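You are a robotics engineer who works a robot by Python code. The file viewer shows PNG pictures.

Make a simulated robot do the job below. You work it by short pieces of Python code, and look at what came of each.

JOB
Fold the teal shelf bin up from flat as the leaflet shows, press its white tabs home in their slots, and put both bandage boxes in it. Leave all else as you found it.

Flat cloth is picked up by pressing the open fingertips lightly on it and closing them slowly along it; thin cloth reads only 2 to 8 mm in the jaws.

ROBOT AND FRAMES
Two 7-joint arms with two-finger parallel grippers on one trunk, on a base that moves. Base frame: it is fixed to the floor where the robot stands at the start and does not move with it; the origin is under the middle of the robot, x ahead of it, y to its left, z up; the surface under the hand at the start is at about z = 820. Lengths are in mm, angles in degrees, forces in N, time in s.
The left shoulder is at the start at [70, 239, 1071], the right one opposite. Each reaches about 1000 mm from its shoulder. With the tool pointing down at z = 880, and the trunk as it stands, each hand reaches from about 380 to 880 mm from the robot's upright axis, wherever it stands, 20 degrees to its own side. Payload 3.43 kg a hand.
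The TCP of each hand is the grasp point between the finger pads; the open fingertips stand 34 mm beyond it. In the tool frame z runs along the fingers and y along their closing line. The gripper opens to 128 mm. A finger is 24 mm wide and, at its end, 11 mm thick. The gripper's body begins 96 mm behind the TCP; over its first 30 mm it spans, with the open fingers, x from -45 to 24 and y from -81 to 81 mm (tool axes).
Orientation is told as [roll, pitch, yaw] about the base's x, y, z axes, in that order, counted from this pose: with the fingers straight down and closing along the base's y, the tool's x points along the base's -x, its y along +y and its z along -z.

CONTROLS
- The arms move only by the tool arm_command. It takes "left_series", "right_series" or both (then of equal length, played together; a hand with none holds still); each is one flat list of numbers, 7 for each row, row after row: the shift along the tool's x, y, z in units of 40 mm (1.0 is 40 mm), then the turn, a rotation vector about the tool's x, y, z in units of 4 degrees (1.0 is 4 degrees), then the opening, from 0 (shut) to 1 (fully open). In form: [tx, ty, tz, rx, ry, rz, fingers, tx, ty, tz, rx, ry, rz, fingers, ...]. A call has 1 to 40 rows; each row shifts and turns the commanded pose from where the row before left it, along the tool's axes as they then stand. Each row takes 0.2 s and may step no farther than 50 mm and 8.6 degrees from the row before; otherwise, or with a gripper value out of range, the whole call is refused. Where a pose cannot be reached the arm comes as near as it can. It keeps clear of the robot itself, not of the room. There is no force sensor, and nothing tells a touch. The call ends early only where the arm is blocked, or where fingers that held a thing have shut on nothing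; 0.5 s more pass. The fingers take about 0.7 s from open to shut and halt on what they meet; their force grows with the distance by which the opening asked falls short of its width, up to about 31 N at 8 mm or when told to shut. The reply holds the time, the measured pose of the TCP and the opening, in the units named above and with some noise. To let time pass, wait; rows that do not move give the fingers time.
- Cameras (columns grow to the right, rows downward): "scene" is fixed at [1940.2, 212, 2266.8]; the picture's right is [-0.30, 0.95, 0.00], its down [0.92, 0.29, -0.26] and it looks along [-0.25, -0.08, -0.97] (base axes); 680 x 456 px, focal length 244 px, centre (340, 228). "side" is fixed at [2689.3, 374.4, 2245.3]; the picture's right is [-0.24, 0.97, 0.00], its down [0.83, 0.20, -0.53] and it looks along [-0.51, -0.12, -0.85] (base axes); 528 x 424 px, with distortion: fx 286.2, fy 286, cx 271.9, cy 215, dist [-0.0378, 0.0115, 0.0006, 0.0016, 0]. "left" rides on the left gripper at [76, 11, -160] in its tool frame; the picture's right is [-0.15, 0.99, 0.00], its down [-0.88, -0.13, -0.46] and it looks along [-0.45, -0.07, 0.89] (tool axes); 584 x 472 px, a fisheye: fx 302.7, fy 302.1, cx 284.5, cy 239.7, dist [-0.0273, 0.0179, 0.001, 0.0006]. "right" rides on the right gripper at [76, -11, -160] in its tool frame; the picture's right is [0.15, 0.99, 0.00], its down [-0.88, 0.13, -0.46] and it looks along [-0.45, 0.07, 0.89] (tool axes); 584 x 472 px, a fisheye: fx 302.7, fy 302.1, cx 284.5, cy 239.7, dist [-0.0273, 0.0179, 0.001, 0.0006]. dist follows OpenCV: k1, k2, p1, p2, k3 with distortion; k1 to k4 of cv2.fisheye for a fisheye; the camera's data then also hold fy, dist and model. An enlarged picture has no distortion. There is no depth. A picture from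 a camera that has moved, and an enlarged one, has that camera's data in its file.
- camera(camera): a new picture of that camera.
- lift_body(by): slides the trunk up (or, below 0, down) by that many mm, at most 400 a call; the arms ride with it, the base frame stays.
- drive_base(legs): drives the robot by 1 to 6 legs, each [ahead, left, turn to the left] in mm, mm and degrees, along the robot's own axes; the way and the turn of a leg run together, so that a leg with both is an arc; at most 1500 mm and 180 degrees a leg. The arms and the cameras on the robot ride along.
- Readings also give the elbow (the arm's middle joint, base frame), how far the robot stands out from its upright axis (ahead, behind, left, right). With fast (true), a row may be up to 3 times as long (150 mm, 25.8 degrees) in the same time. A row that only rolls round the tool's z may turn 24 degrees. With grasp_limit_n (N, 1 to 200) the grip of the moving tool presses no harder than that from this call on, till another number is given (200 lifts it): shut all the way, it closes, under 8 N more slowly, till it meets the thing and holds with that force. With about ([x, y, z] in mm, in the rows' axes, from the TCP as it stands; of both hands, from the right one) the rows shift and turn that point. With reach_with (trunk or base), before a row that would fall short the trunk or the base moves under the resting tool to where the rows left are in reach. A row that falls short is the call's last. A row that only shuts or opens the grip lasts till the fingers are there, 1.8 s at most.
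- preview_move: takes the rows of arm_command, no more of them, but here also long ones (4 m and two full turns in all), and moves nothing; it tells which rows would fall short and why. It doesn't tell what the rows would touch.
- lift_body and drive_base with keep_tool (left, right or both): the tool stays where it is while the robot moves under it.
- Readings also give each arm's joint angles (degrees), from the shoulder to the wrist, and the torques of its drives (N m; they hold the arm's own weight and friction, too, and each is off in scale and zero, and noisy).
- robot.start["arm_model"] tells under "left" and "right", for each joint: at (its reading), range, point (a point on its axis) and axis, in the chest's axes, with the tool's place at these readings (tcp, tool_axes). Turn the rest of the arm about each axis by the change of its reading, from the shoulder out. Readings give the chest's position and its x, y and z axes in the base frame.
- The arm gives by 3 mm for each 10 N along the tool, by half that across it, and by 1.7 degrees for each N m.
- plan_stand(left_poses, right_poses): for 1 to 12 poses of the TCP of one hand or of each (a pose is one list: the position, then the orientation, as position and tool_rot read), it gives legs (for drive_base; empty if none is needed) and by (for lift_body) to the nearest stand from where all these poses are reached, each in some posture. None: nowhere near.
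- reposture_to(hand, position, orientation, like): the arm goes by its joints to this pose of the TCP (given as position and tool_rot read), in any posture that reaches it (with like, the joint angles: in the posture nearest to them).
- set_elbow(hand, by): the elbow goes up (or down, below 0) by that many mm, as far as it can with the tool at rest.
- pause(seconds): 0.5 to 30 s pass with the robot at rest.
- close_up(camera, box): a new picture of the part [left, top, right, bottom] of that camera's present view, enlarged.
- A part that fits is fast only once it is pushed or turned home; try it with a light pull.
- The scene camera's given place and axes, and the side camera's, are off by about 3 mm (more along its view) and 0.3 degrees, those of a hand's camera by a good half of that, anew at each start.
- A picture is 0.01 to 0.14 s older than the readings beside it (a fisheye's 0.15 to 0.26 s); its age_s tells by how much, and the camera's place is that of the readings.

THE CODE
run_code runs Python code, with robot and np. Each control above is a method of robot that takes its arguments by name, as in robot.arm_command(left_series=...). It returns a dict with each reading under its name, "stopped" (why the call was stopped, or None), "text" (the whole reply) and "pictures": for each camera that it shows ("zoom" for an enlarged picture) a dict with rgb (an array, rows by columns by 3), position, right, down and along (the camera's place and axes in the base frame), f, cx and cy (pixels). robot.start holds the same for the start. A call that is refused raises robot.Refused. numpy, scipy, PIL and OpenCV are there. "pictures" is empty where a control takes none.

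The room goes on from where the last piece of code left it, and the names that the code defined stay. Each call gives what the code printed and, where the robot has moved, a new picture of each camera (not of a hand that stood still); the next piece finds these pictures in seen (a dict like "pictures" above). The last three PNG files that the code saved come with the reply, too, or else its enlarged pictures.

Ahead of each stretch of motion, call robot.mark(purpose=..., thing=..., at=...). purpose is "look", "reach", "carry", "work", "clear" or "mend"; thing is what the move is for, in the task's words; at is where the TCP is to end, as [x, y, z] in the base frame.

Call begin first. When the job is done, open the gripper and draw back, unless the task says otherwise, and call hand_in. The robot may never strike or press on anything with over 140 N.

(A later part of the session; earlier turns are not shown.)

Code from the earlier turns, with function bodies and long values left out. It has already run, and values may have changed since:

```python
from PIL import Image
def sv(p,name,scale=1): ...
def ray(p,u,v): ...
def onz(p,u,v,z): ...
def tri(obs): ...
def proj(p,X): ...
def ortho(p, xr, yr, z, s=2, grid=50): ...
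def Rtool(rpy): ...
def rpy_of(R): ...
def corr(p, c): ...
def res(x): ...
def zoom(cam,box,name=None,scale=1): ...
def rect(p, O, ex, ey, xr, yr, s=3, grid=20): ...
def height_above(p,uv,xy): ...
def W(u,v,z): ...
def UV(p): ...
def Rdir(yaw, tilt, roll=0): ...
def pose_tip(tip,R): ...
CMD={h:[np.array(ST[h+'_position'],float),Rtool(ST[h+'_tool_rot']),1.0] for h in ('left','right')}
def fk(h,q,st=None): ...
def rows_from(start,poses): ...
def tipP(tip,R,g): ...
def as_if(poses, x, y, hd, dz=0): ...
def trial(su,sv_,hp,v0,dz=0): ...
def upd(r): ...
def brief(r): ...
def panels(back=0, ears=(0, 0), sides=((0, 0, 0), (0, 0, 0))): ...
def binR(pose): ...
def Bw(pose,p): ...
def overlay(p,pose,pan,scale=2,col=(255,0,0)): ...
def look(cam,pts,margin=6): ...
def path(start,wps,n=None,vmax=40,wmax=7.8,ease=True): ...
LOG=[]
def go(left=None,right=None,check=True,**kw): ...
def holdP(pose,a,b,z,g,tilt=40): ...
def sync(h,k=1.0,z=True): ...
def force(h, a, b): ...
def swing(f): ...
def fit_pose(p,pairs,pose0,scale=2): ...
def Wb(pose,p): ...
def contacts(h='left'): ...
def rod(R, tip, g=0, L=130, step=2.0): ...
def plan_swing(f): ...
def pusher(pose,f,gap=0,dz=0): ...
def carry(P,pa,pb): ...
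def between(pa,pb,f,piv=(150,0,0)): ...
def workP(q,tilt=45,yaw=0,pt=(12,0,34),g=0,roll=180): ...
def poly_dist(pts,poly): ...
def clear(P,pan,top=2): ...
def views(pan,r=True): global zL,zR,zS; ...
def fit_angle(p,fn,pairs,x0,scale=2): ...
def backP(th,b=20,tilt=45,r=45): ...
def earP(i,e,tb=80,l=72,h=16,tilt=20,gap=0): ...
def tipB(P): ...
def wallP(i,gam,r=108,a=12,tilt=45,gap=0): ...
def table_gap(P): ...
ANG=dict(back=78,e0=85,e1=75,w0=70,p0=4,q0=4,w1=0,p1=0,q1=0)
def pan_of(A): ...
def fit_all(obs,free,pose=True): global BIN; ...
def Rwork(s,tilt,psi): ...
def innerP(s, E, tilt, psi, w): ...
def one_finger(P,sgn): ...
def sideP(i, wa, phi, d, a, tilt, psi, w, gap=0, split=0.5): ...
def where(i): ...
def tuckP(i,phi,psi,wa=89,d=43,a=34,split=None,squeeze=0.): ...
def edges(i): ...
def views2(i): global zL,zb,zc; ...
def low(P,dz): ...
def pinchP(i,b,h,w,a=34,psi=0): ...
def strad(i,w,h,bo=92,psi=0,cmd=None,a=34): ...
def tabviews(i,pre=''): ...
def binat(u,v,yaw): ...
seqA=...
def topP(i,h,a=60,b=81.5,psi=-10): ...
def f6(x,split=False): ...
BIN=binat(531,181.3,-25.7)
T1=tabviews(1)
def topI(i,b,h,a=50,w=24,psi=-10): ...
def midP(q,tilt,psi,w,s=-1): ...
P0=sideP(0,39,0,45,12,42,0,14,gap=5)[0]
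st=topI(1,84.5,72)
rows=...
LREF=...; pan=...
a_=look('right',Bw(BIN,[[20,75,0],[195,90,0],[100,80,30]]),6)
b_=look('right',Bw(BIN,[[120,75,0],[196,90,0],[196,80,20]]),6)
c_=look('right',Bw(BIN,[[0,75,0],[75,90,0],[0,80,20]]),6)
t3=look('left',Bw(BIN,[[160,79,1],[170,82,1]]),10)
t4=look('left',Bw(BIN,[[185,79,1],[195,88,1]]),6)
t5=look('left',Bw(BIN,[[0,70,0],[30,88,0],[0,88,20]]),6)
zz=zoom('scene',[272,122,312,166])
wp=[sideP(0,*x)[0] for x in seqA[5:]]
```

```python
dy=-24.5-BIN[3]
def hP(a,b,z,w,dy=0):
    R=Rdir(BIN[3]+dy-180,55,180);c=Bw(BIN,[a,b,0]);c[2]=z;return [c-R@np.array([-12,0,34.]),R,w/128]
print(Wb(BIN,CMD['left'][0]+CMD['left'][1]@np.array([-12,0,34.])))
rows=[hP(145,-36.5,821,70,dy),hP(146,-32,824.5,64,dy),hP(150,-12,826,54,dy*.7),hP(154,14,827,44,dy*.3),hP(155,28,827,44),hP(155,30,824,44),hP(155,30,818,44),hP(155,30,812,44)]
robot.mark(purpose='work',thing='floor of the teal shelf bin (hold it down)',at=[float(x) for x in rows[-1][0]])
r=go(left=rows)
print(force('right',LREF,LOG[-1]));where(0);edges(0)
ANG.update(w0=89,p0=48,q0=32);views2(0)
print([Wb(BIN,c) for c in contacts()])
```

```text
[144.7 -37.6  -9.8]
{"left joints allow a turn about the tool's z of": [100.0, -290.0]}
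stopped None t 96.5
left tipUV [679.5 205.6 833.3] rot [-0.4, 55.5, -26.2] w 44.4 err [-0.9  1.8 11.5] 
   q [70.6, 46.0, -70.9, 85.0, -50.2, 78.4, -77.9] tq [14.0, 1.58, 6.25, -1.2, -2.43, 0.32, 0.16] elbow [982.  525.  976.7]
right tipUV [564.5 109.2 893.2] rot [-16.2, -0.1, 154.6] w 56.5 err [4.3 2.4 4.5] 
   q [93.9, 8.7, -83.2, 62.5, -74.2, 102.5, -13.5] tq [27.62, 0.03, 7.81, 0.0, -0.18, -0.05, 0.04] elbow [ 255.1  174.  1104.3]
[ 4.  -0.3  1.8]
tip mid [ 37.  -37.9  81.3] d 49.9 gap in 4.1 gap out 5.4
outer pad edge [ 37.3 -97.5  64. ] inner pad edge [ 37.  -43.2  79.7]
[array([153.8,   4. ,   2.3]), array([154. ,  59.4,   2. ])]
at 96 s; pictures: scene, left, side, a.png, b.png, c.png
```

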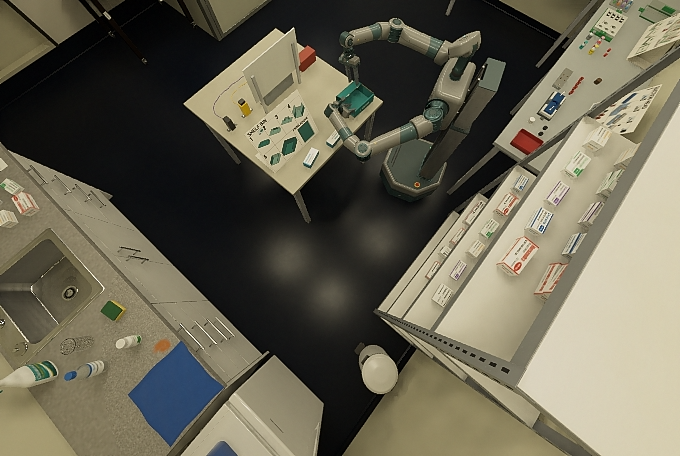

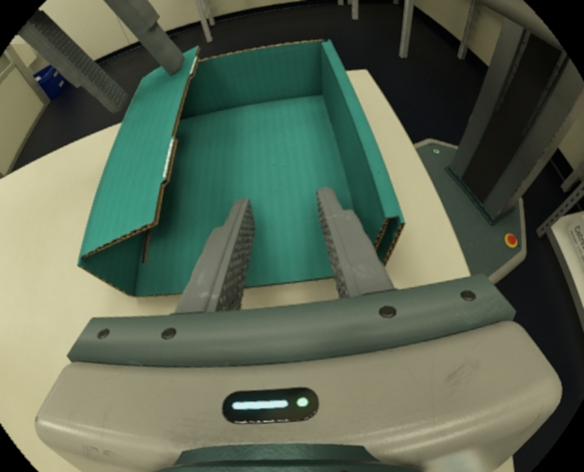

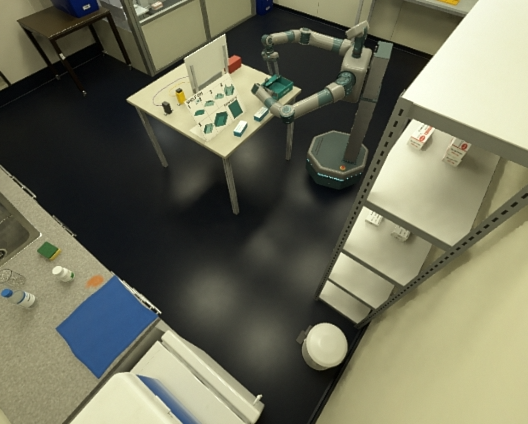

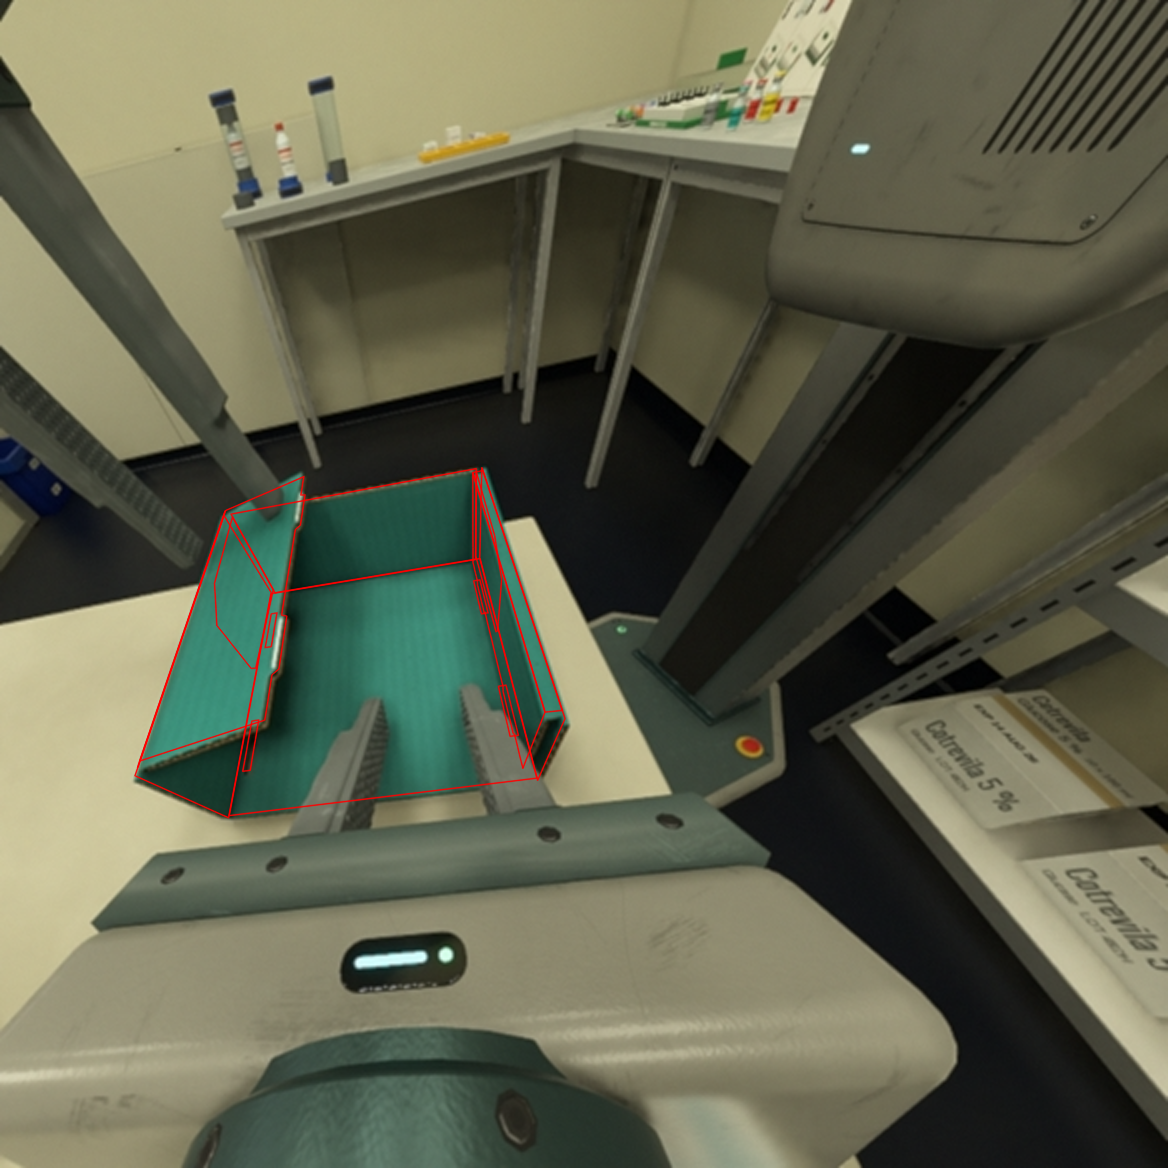

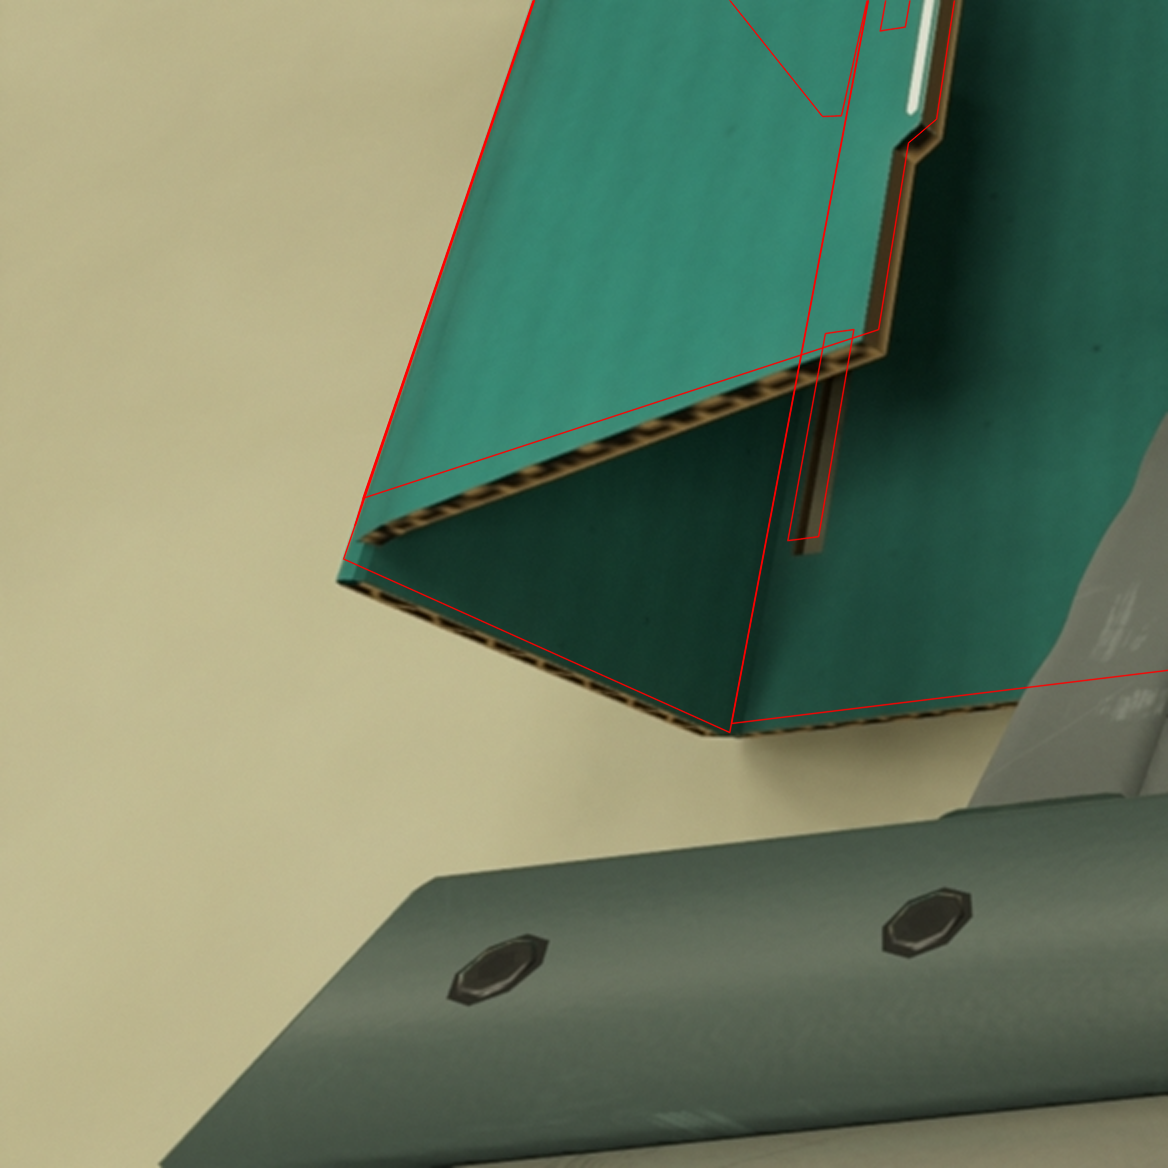

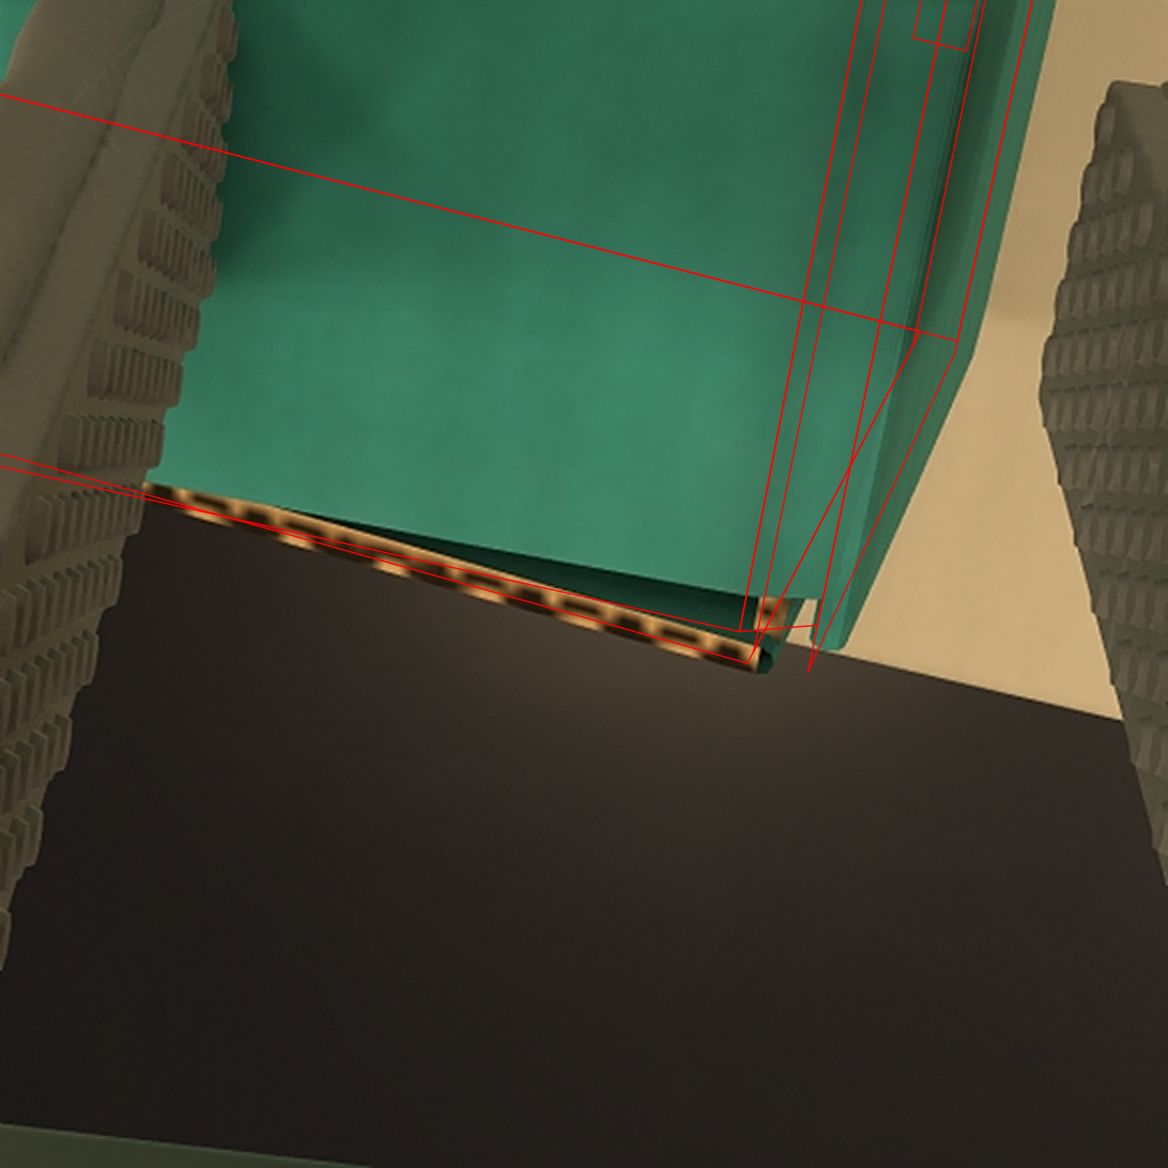

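```python
wp=[low(sideP(0,88,94,46,33,0,13,57)[0],1),low(sideP(0,87.5,104,45.5,33,0,9,55)[0],2)]+[low(tuckP(0,ph,ps,wa=wa,d=46)[0],2) for ph,ps,wa in[(112,6,85),(122,5,87),(132,4,88),(141,2,88)]]
rows=path(CMD['right'],wp,n=8)
for P in rows: print(np.round(Wb(BIN,P[0]+P[1]@np.array([0,P[2]*64,34.])),1),np.round(Wb(BIN,P[0]+P[1]@np.array([0,-P[2]*64,34.])),1),round(P[2]*128,1))
robot.mark(purpose='work',thing='inner panel of the far side wall',at=[float(x) for x in wp[-1][0]])
r=go(right=rows[:3]);F=force('right',LREF,LOG[-1]);print(F);edges(0)
if np.linalg.norm(F)<16:
    r=go(right=rows[3:]);print(force('right',LREF,LOG[-1]))
    ANG.update(w0=88,p0=78,q0=63)
where(0);edges(0);views2(0)
```

```text
[  33.  -100.5   57.1] [ 33.  -45.4  71.8] 57.0
[  33.  -100.9   53.5] [ 33.  -45.4  66. ] 56.9
[  33.  -100.9   51.4] [ 33.  -46.1  61.7] 55.8
[ 33.1 -99.9  49.5] [ 33.1 -46.3  57.3] 54.1
[ 34.  -94.5  47.1] [ 34.  -43.8  52.6] 51.0
[ 34.  -91.8  37.4] [ 34.  -45.1  41.3] 46.8
[ 34. -91.  29.] [ 34.  -50.4  31.2] 40.6
[ 34.  -90.9  27.5] [ 34.  -53.1  28.8] 37.9
{"right joints allow a turn about the tool's z of": [210.0, -160.0]}
stopped None t 97.5
left tipUV [679.1 204.6 832. ] rot [-0.4, 56.0, -26.0] w 44.4 err [-1.3  0.8 10.2] 
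   q [70.4, 45.8, -70.8, 84.6, -49.9, 78.6, -78.2] tq [13.5, 2.38, 5.06, -1.05, -2.79, 0.29, 0.2] elbow [981.1 523.3 973.2]
right tipUV [564.  107.5 880.9] rot [-10.7, -0.1, 154.3] w 56.4 err [3.8 1.3 3.1] 
   q [94.1, 10.2, -84.6, 68.8, -77.9, 99.1, -9.7] tq [28.27, 1.02, 8.02, -0.33, -0.25, 0.3, 0.09] elbow [ 243.6  174.5 1105.1]
[5.3 0.3 0.5]
outer pad edge [ 36.7 -99.8  54.4] inner pad edge [ 36.7 -44.3  64.8]
{"right joints allow a turn about the tool's z of": [180.0, -160.0]}
stopped None t 99.0
left tipUV [678.8 204.6 832. ] rot [-0.4, 56.0, -26.0] w 44.4 err [-1.6  0.8 10.2] 
   q [70.4, 45.8, -70.8, 84.5, -49.9, 78.6, -78.2] tq [13.66, 2.02, 5.53, -1.34, -2.78, 0.31, 0.25] elbow [980.7 523.4 974.1]
right tipUV [563.1 108.2 853.3] rot [-1.8, -0.2, 154.3] w 36.7 err [1.7 0.5 3.9] 
   q [93.8, 11.8, -87.5, 78.6, -85.2, 94.1, -3.0] tq [25.19, 0.5, 7.9, -0.14, -0.16, -0.19, 0.1] elbow [ 232.6  175.1 1100.3]
[3.3 0.7 3.9]
tip mid [ 35.7 -47.6  32.8] d 48.1 gap in 1.2 gap out -1.3
outer pad edge [ 35.7 -89.8  31.4] inner pad edge [ 35.7 -53.1  32.6]
at 99 s; pictures: scene, right, side, a.png, b.png, c.png
```

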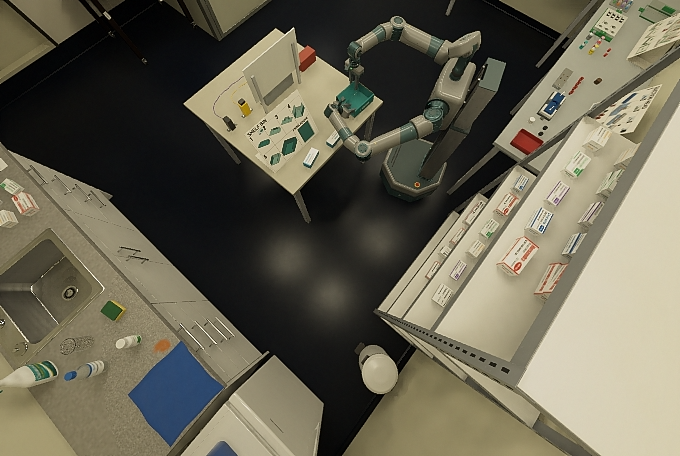

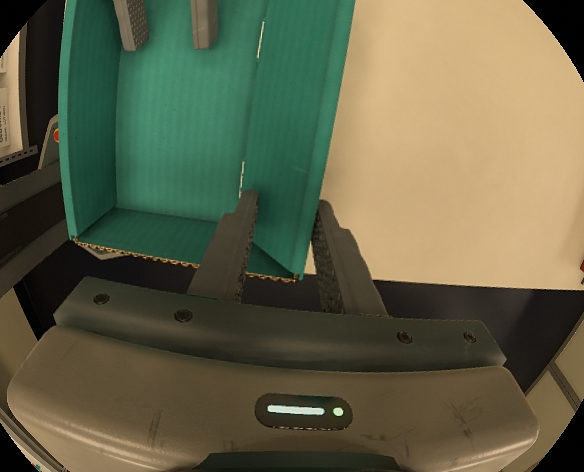

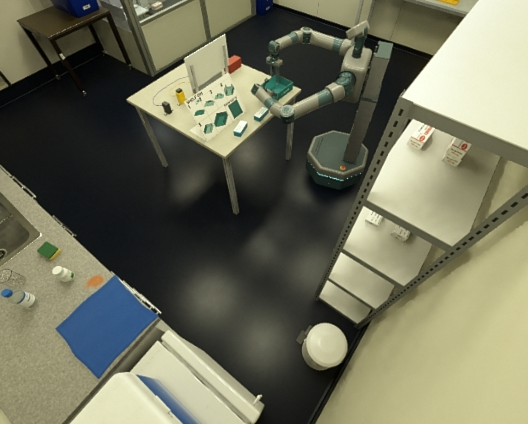

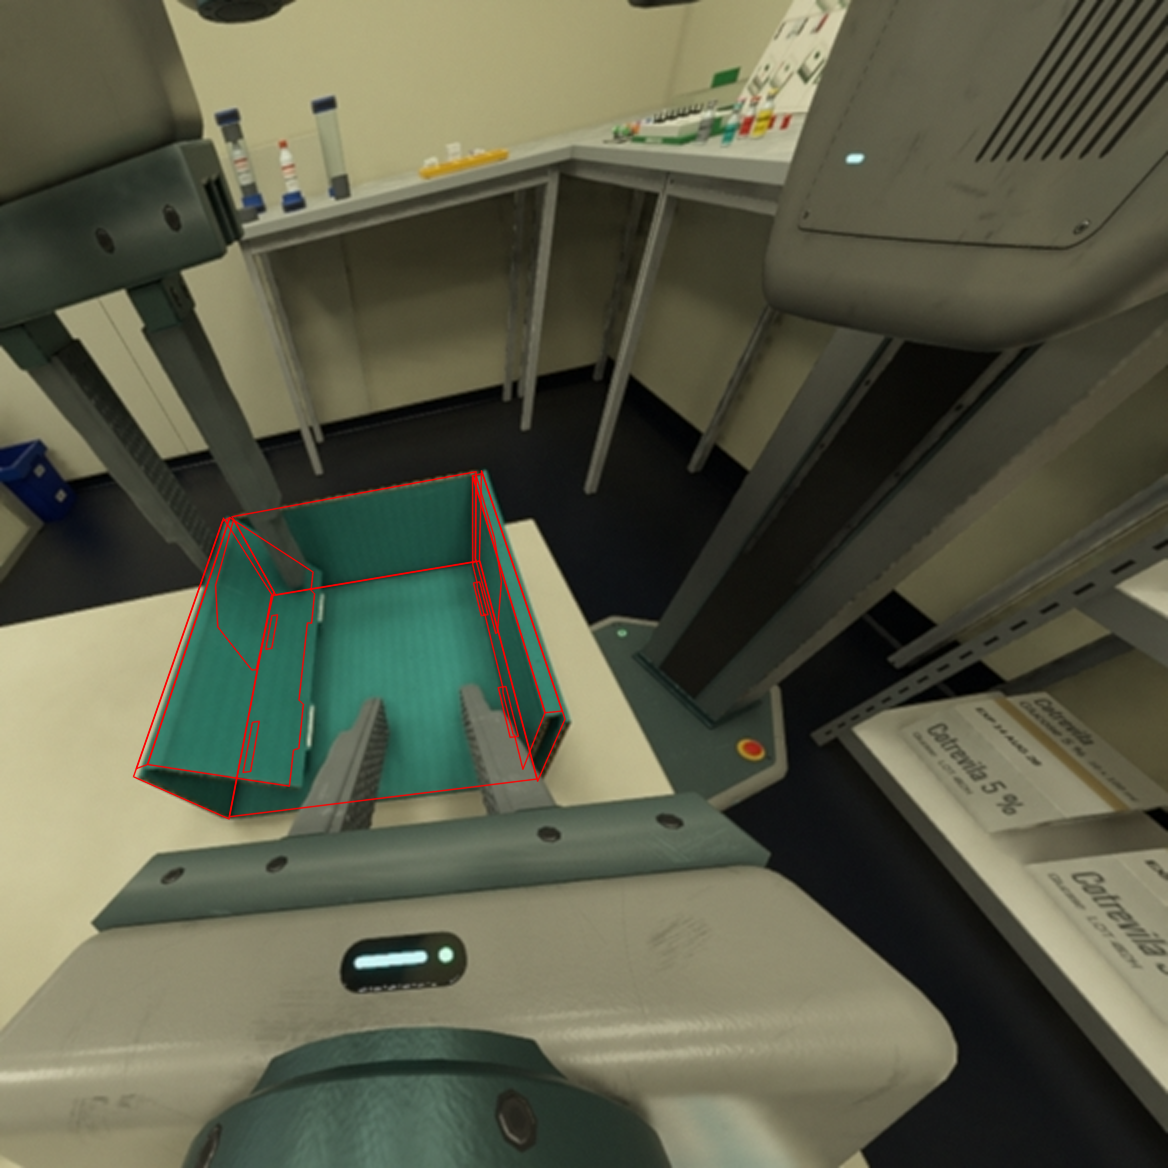

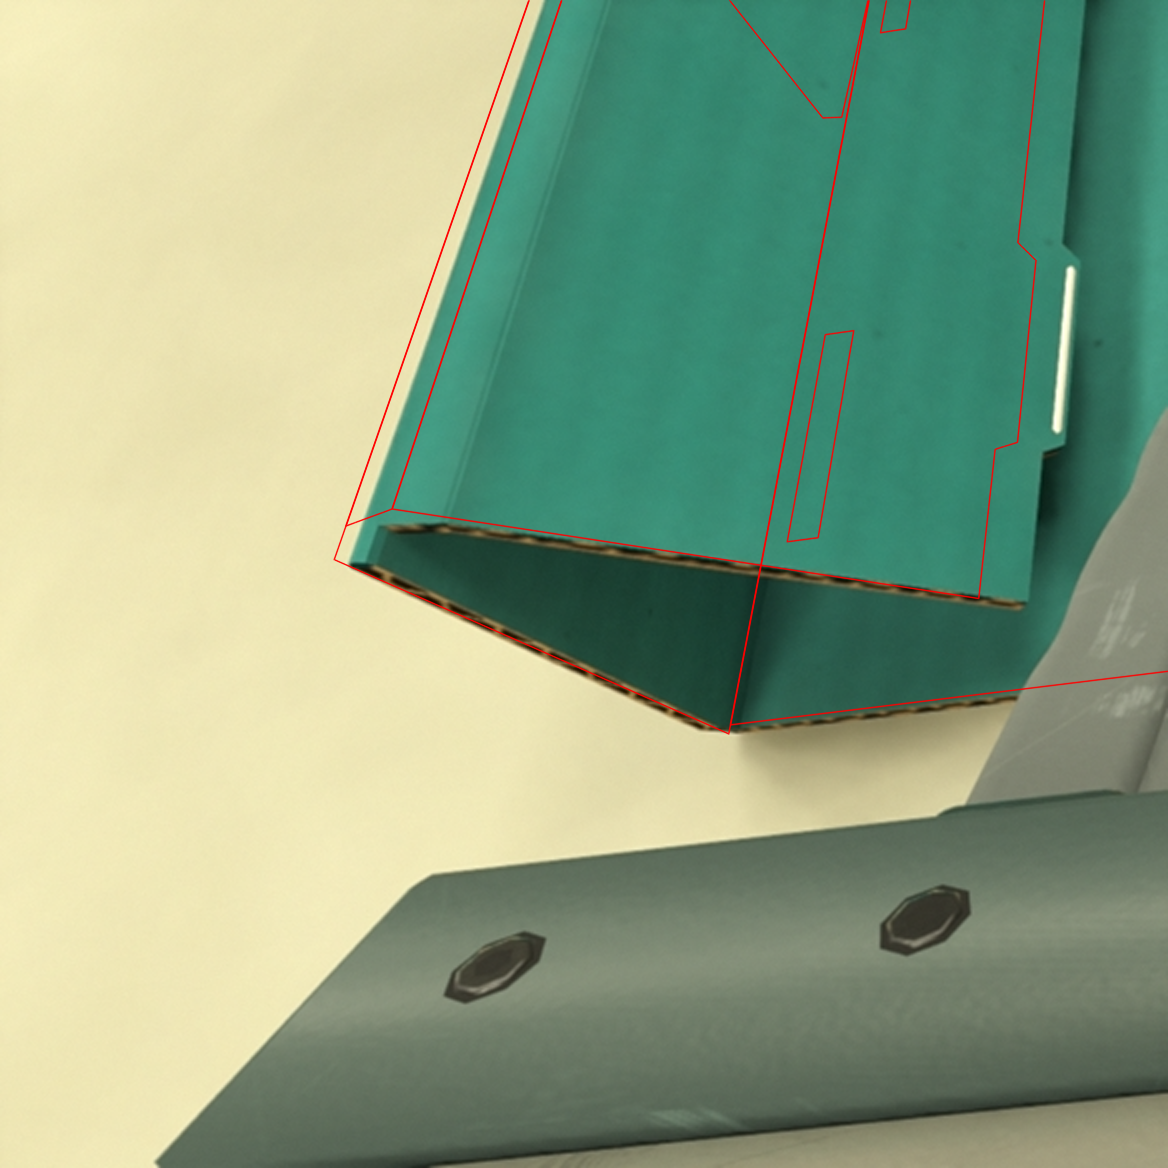

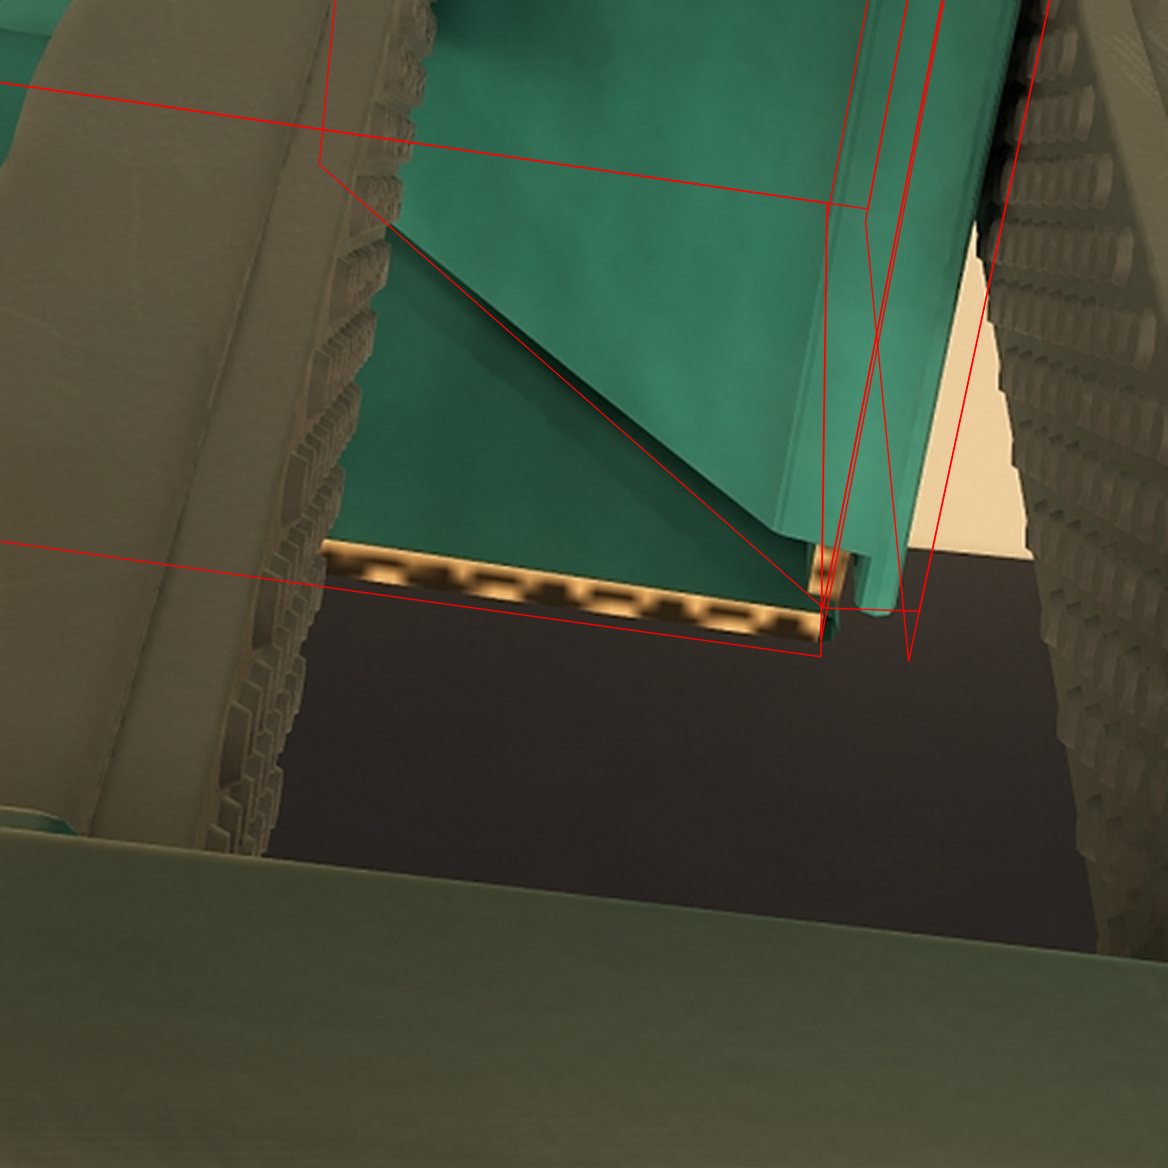

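```python
rows=[strad(0,38,21,a=36,bo=92,psi=1),strad(0,37,13,a=38,bo=92),strad(0,34,7.5,a=39,bo=91.5)]
rows+=[strad(0,w,7.5,cmd=c,a=39,bo=91) for w,c in[(31,28),(26,21),(21,14),(16,7),(12,0),(10,0),(10,0)]]
robot.mark(purpose='work',thing='white tabs of the far side wall',at=[float(x) for x in rows[-1][0]])
r=go(right=rows,grasp_limit_n=200);print(force('right',LREF,LOG[-1]));edges(0)
ANG.update(w0=90,p0=90,q0=90)
F0=tabviews(0);Image.fromarray(F0).save('b.png')
zL=zoom('left',[50,20,430,310]);Image.fromarray(overlay(zL,BIN,pan_of(ANG))).save('a.png')
```

```text
{"right joints allow a turn about the tool's z of": [180.0, -160.0]}
stopped None t 101.9
left tipUV [679.  205.2 831.9] rot [-0.3, 55.8, -26.0] w 44.4 err [-1.4  1.4 10.1] 
   q [70.4, 45.7, -70.8, 84.4, -49.9, 78.7, -78.2] tq [14.37, 2.48, 5.52, -1.1, -2.63, 0.3, 0.21] elbow [982.4 527.2 970.3]
right tipUV [568.1  98.2 834.4] rot [-1.5, -0.2, 154.6] w 16.0 err [2.5 4.7 5.6] 
   q [92.4, 10.8, -88.4, 75.7, -86.8, 92.8, -5.3] tq [24.4, 1.3, 5.1, -1.02, -1.91, -1.16, 0.11] elbow [ 239.5  170.4 1089.2]
[ 0.8  7.1 10.6]
outer pad edge [ 41.3 -89.1  12.9] inner pad edge [ 41.2 -73.1  13.3]
at 102 s; pictures: scene, right, side, b.png, a.png
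```

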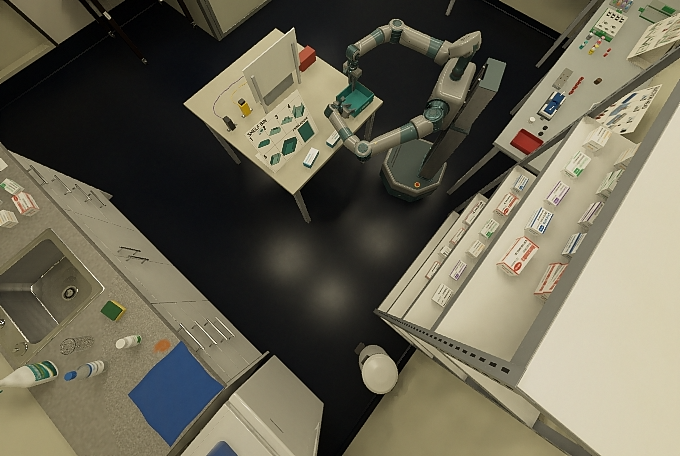

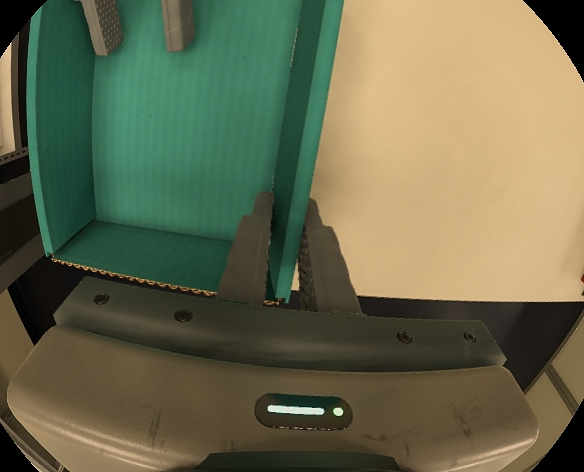

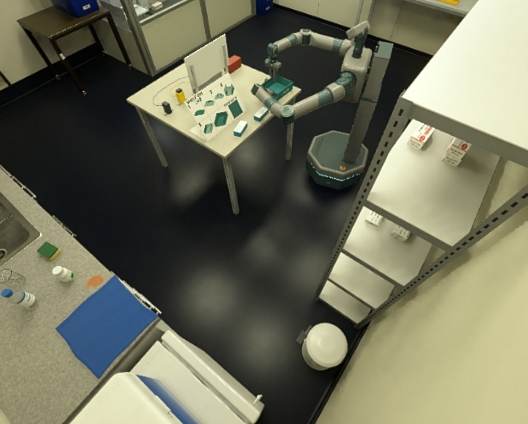

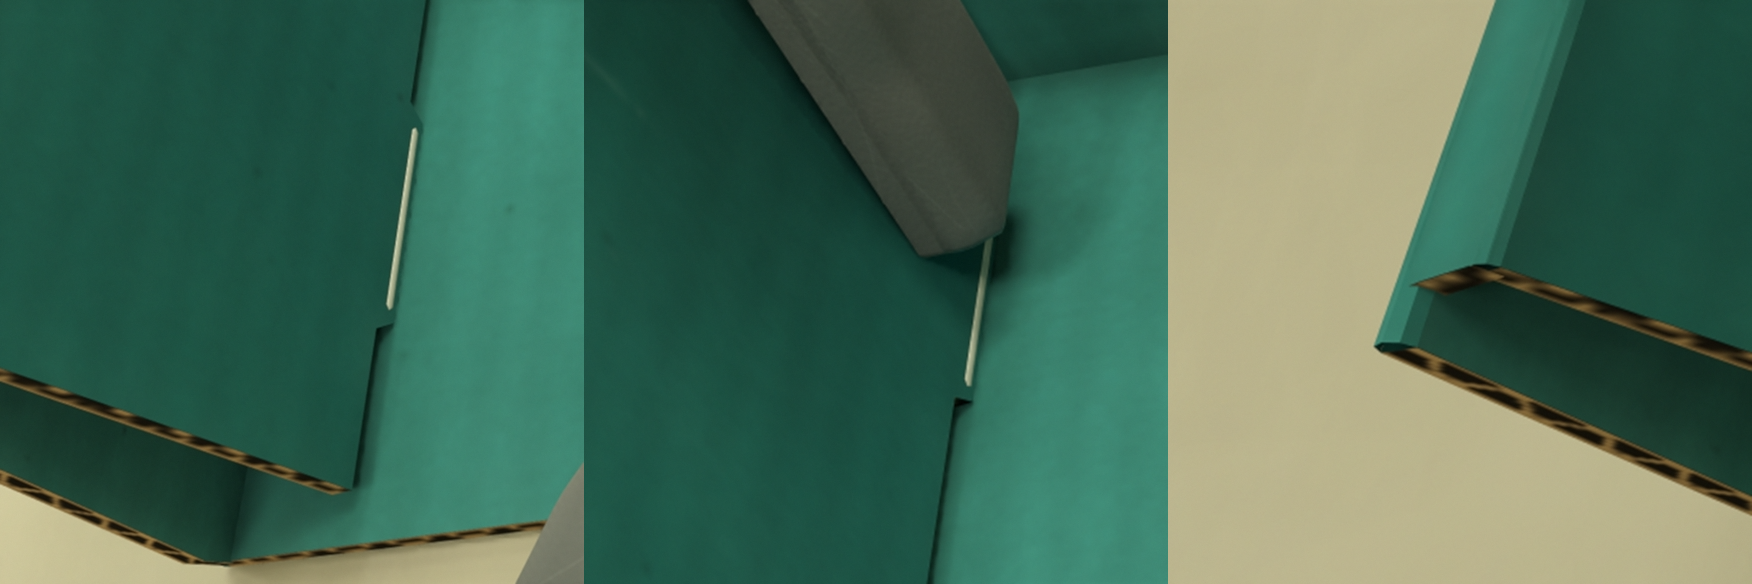

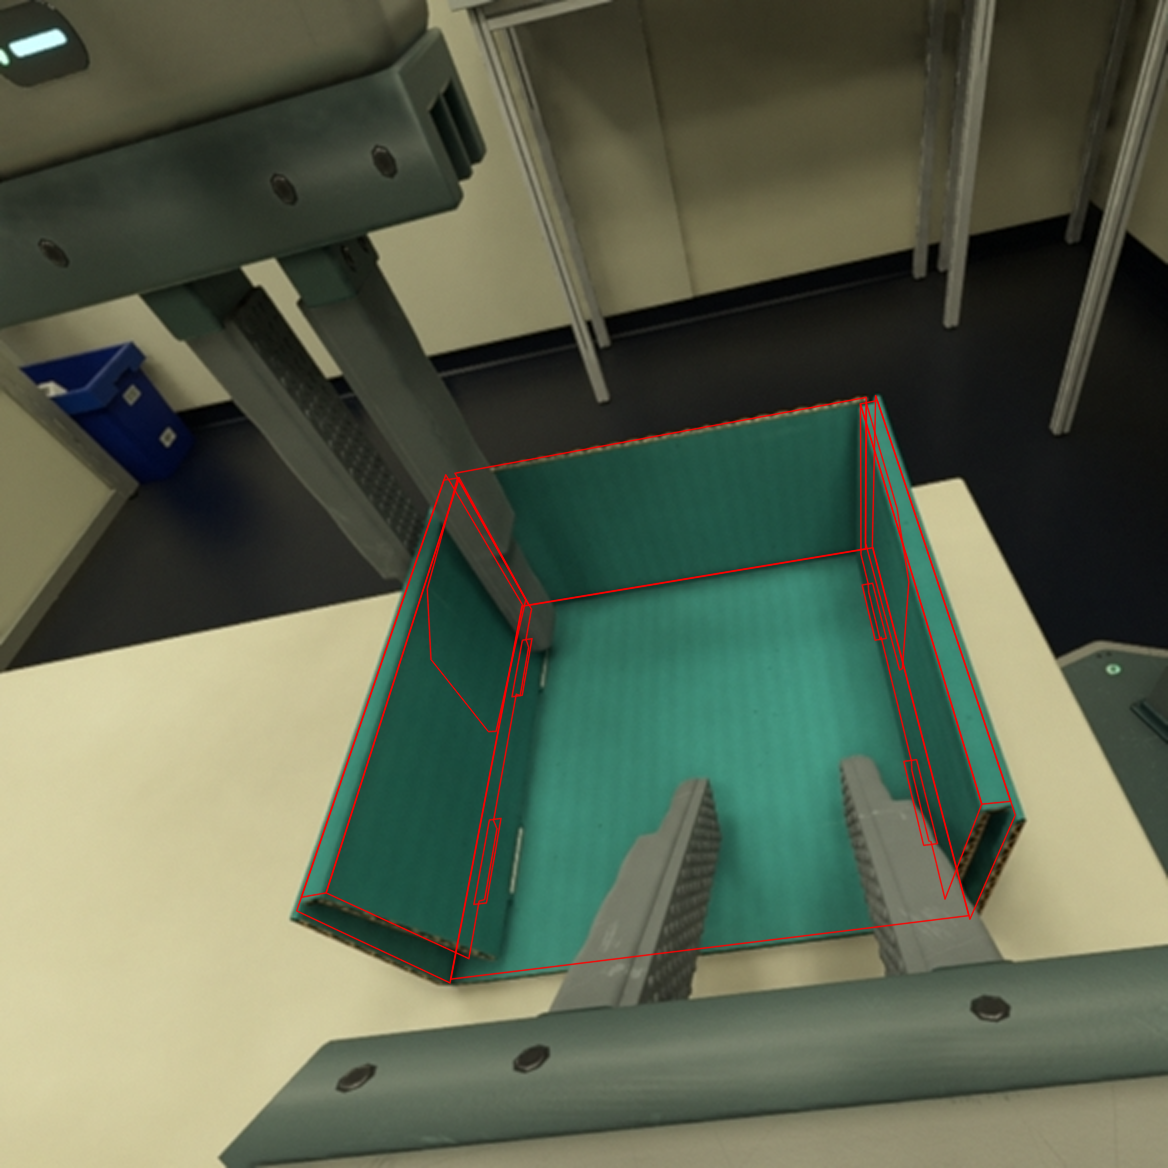

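```python
rows=[strad(0,11,10.5,cmd=0,a=39,bo=91,psi=3),strad(0,10,12,cmd=0,a=39,bo=91,psi=6),strad(0,10,12,cmd=0,a=39,bo=91,psi=6)]
robot.mark(purpose='work',thing='white tabs of the far side wall',at=[float(x) for x in rows[-1][0]])
r=go(right=rows);print(force('right',LREF,LOG[-1]));edges(0)
F1=tabviews(0);Image.fromarray(np.vstack([F0,F1])).save('b.png')
```

```text
{"right joints allow a turn about the tool's z of": [180.0, -160.0]}
stopped None t 103.0
left tipUV [679.  204.6 831.9] rot [-0.4, 55.9, -26.1] w 44.4 err [-1.4  0.8 10.1] 
   q [70.4, 45.8, -70.8, 84.5, -49.9, 78.6, -78.1] tq [14.19, 3.08, 5.4, -1.01, -2.74, 0.31, 0.22] elbow [982.4 523.1 972.8]
right tipUV [568.   94.4 834.6] rot [-3.9, -0.1, 154.8] w 11.4 err [2.4 1.  1.3] 
   q [92.0, 10.4, -87.8, 72.9, -85.1, 93.6, -7.9] tq [28.17, 1.94, 8.95, -0.9, 0.16, -0.19, 0.26] elbow [ 239.7  169.4 1085.3]
[ 3.6 -0.  -0.5]
outer pad edge [ 41.4 -90.6  12.9] inner pad edge [ 41.3 -79.2  13.7]
at 103 s; pictures: scene, right, side, b.png
```

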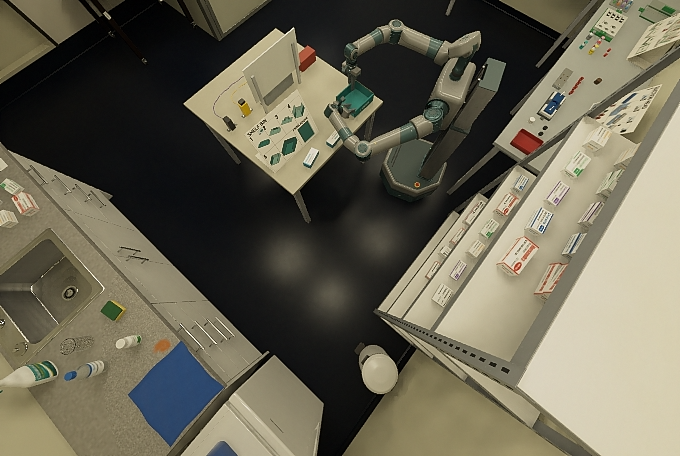

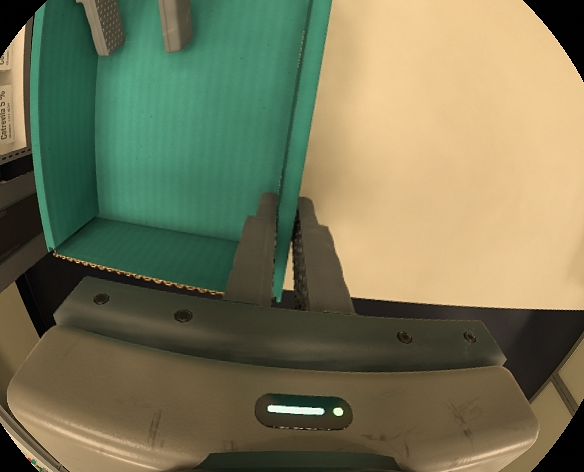

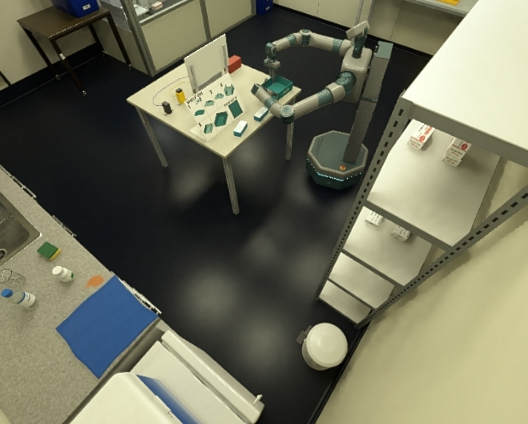

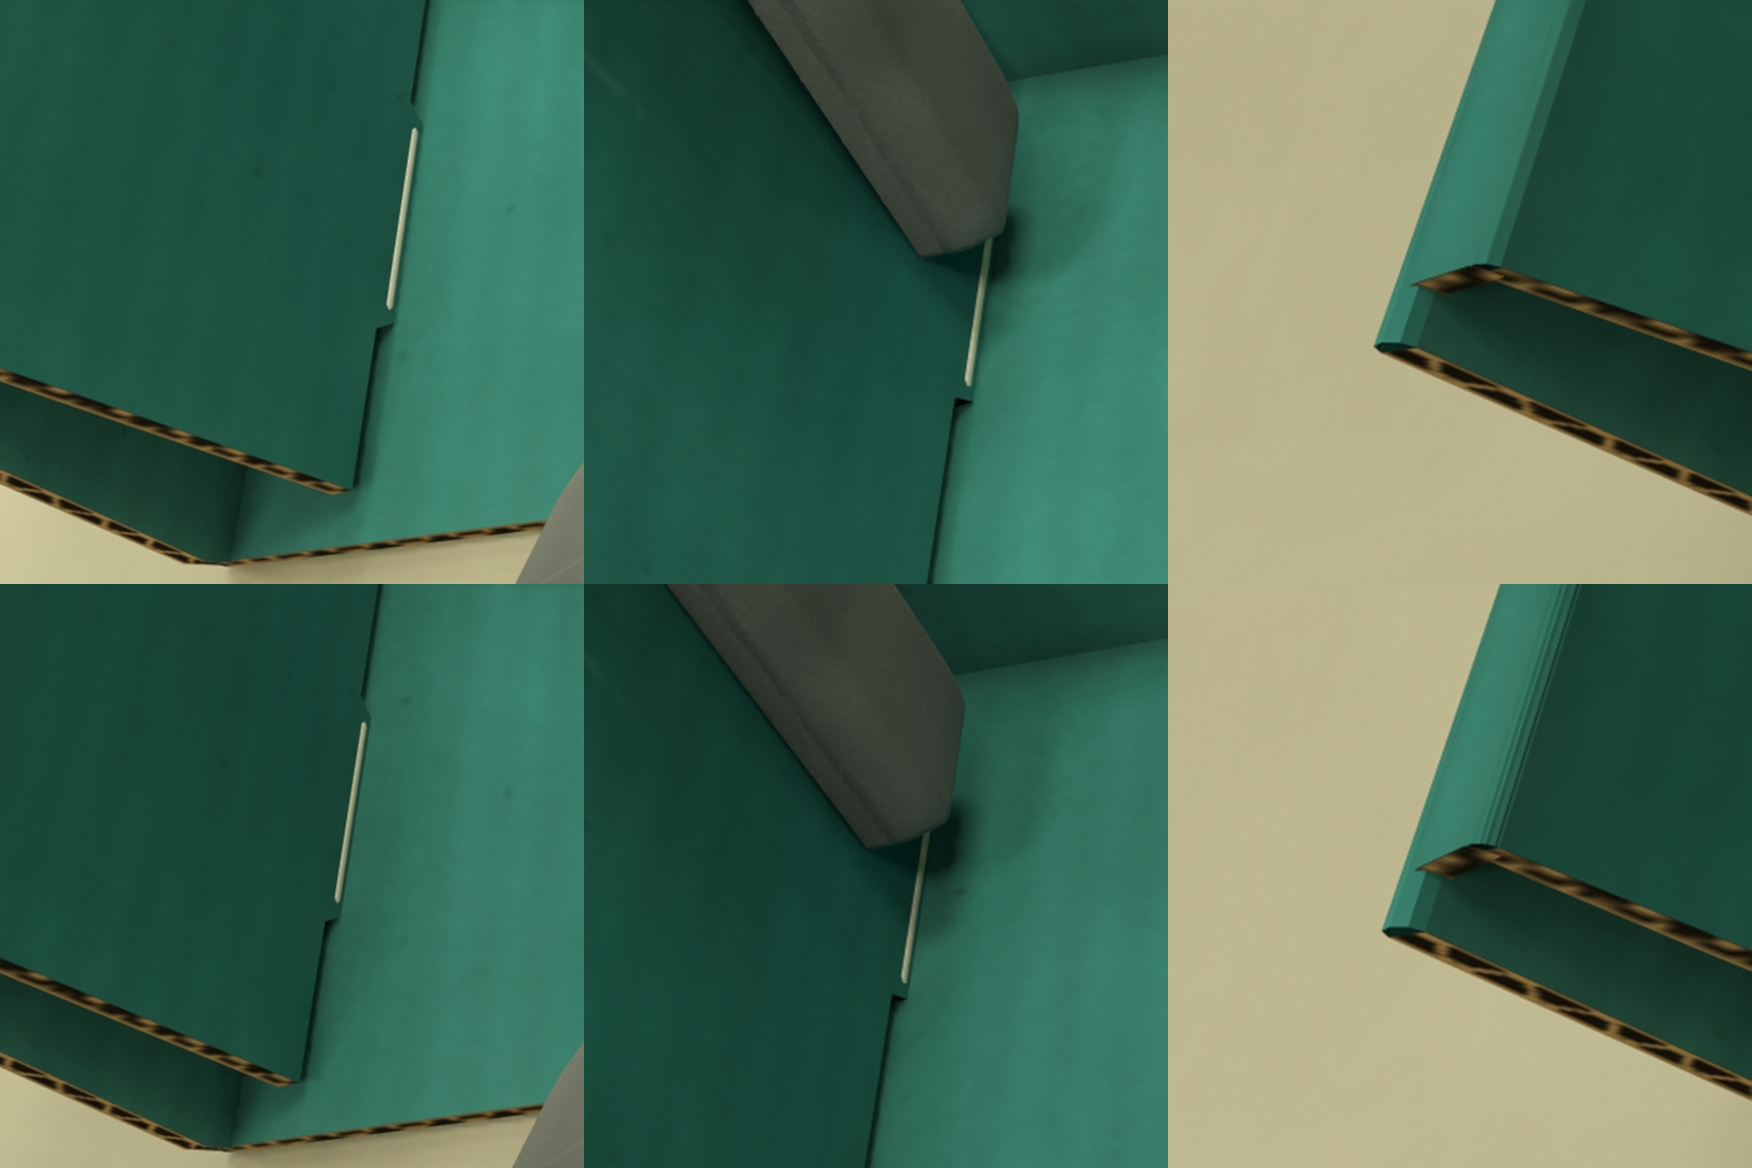

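```python
rows=[strad(0,10,13.5,cmd=0,a=39,bo=91.5,psi=3),strad(0,10,14,cmd=0,a=39,bo=91.5,psi=0),strad(0,10,14,cmd=0,a=39,bo=91.5,psi=0)]
robot.mark(purpose='work',thing='white tabs of the far side wall',at=[float(x) for x in rows[-1][0]])
r=go(right=rows);print(force('right',LREF,LOG[-1]));edges(0)
F2=tabviews(0);Image.fromarray(np.vstack([F1,F2])).save('b.png')
```

```text
{"right joints allow a turn about the tool's z of": [180.0, -160.0]}
stopped None t 103.8
left tipUV [679.1 204.4 831.9] rot [-0.4, 55.9, -26.1] w 44.4 err [-1.4  0.6 10.1] 
   q [70.4, 45.8, -70.8, 84.6, -49.9, 78.6, -78.1] tq [13.95, 2.8, 4.8, -1.28, -2.85, 0.28, 0.26] elbow [981.7 523.  976.6]
right tipUV [567.2  93.  834.8] rot [-0.2, -0.1, 154.5] w 8.8 err [ 1.6  0.1 -0.5] 
   q [92.7, 11.1, -88.7, 76.7, -87.8, 92.3, -4.6] tq [30.68, 1.24, 10.96, -1.29, -0.17, 0.35, 0.08] elbow [ 235.5  172.3 1092.3]
[ 5.3  0.7 -5.9]
outer pad edge [ 40.6 -90.8  13.5] inner pad edge [ 40.6 -82.   13.5]
at 104 s; pictures: scene, right, side, b.png
```

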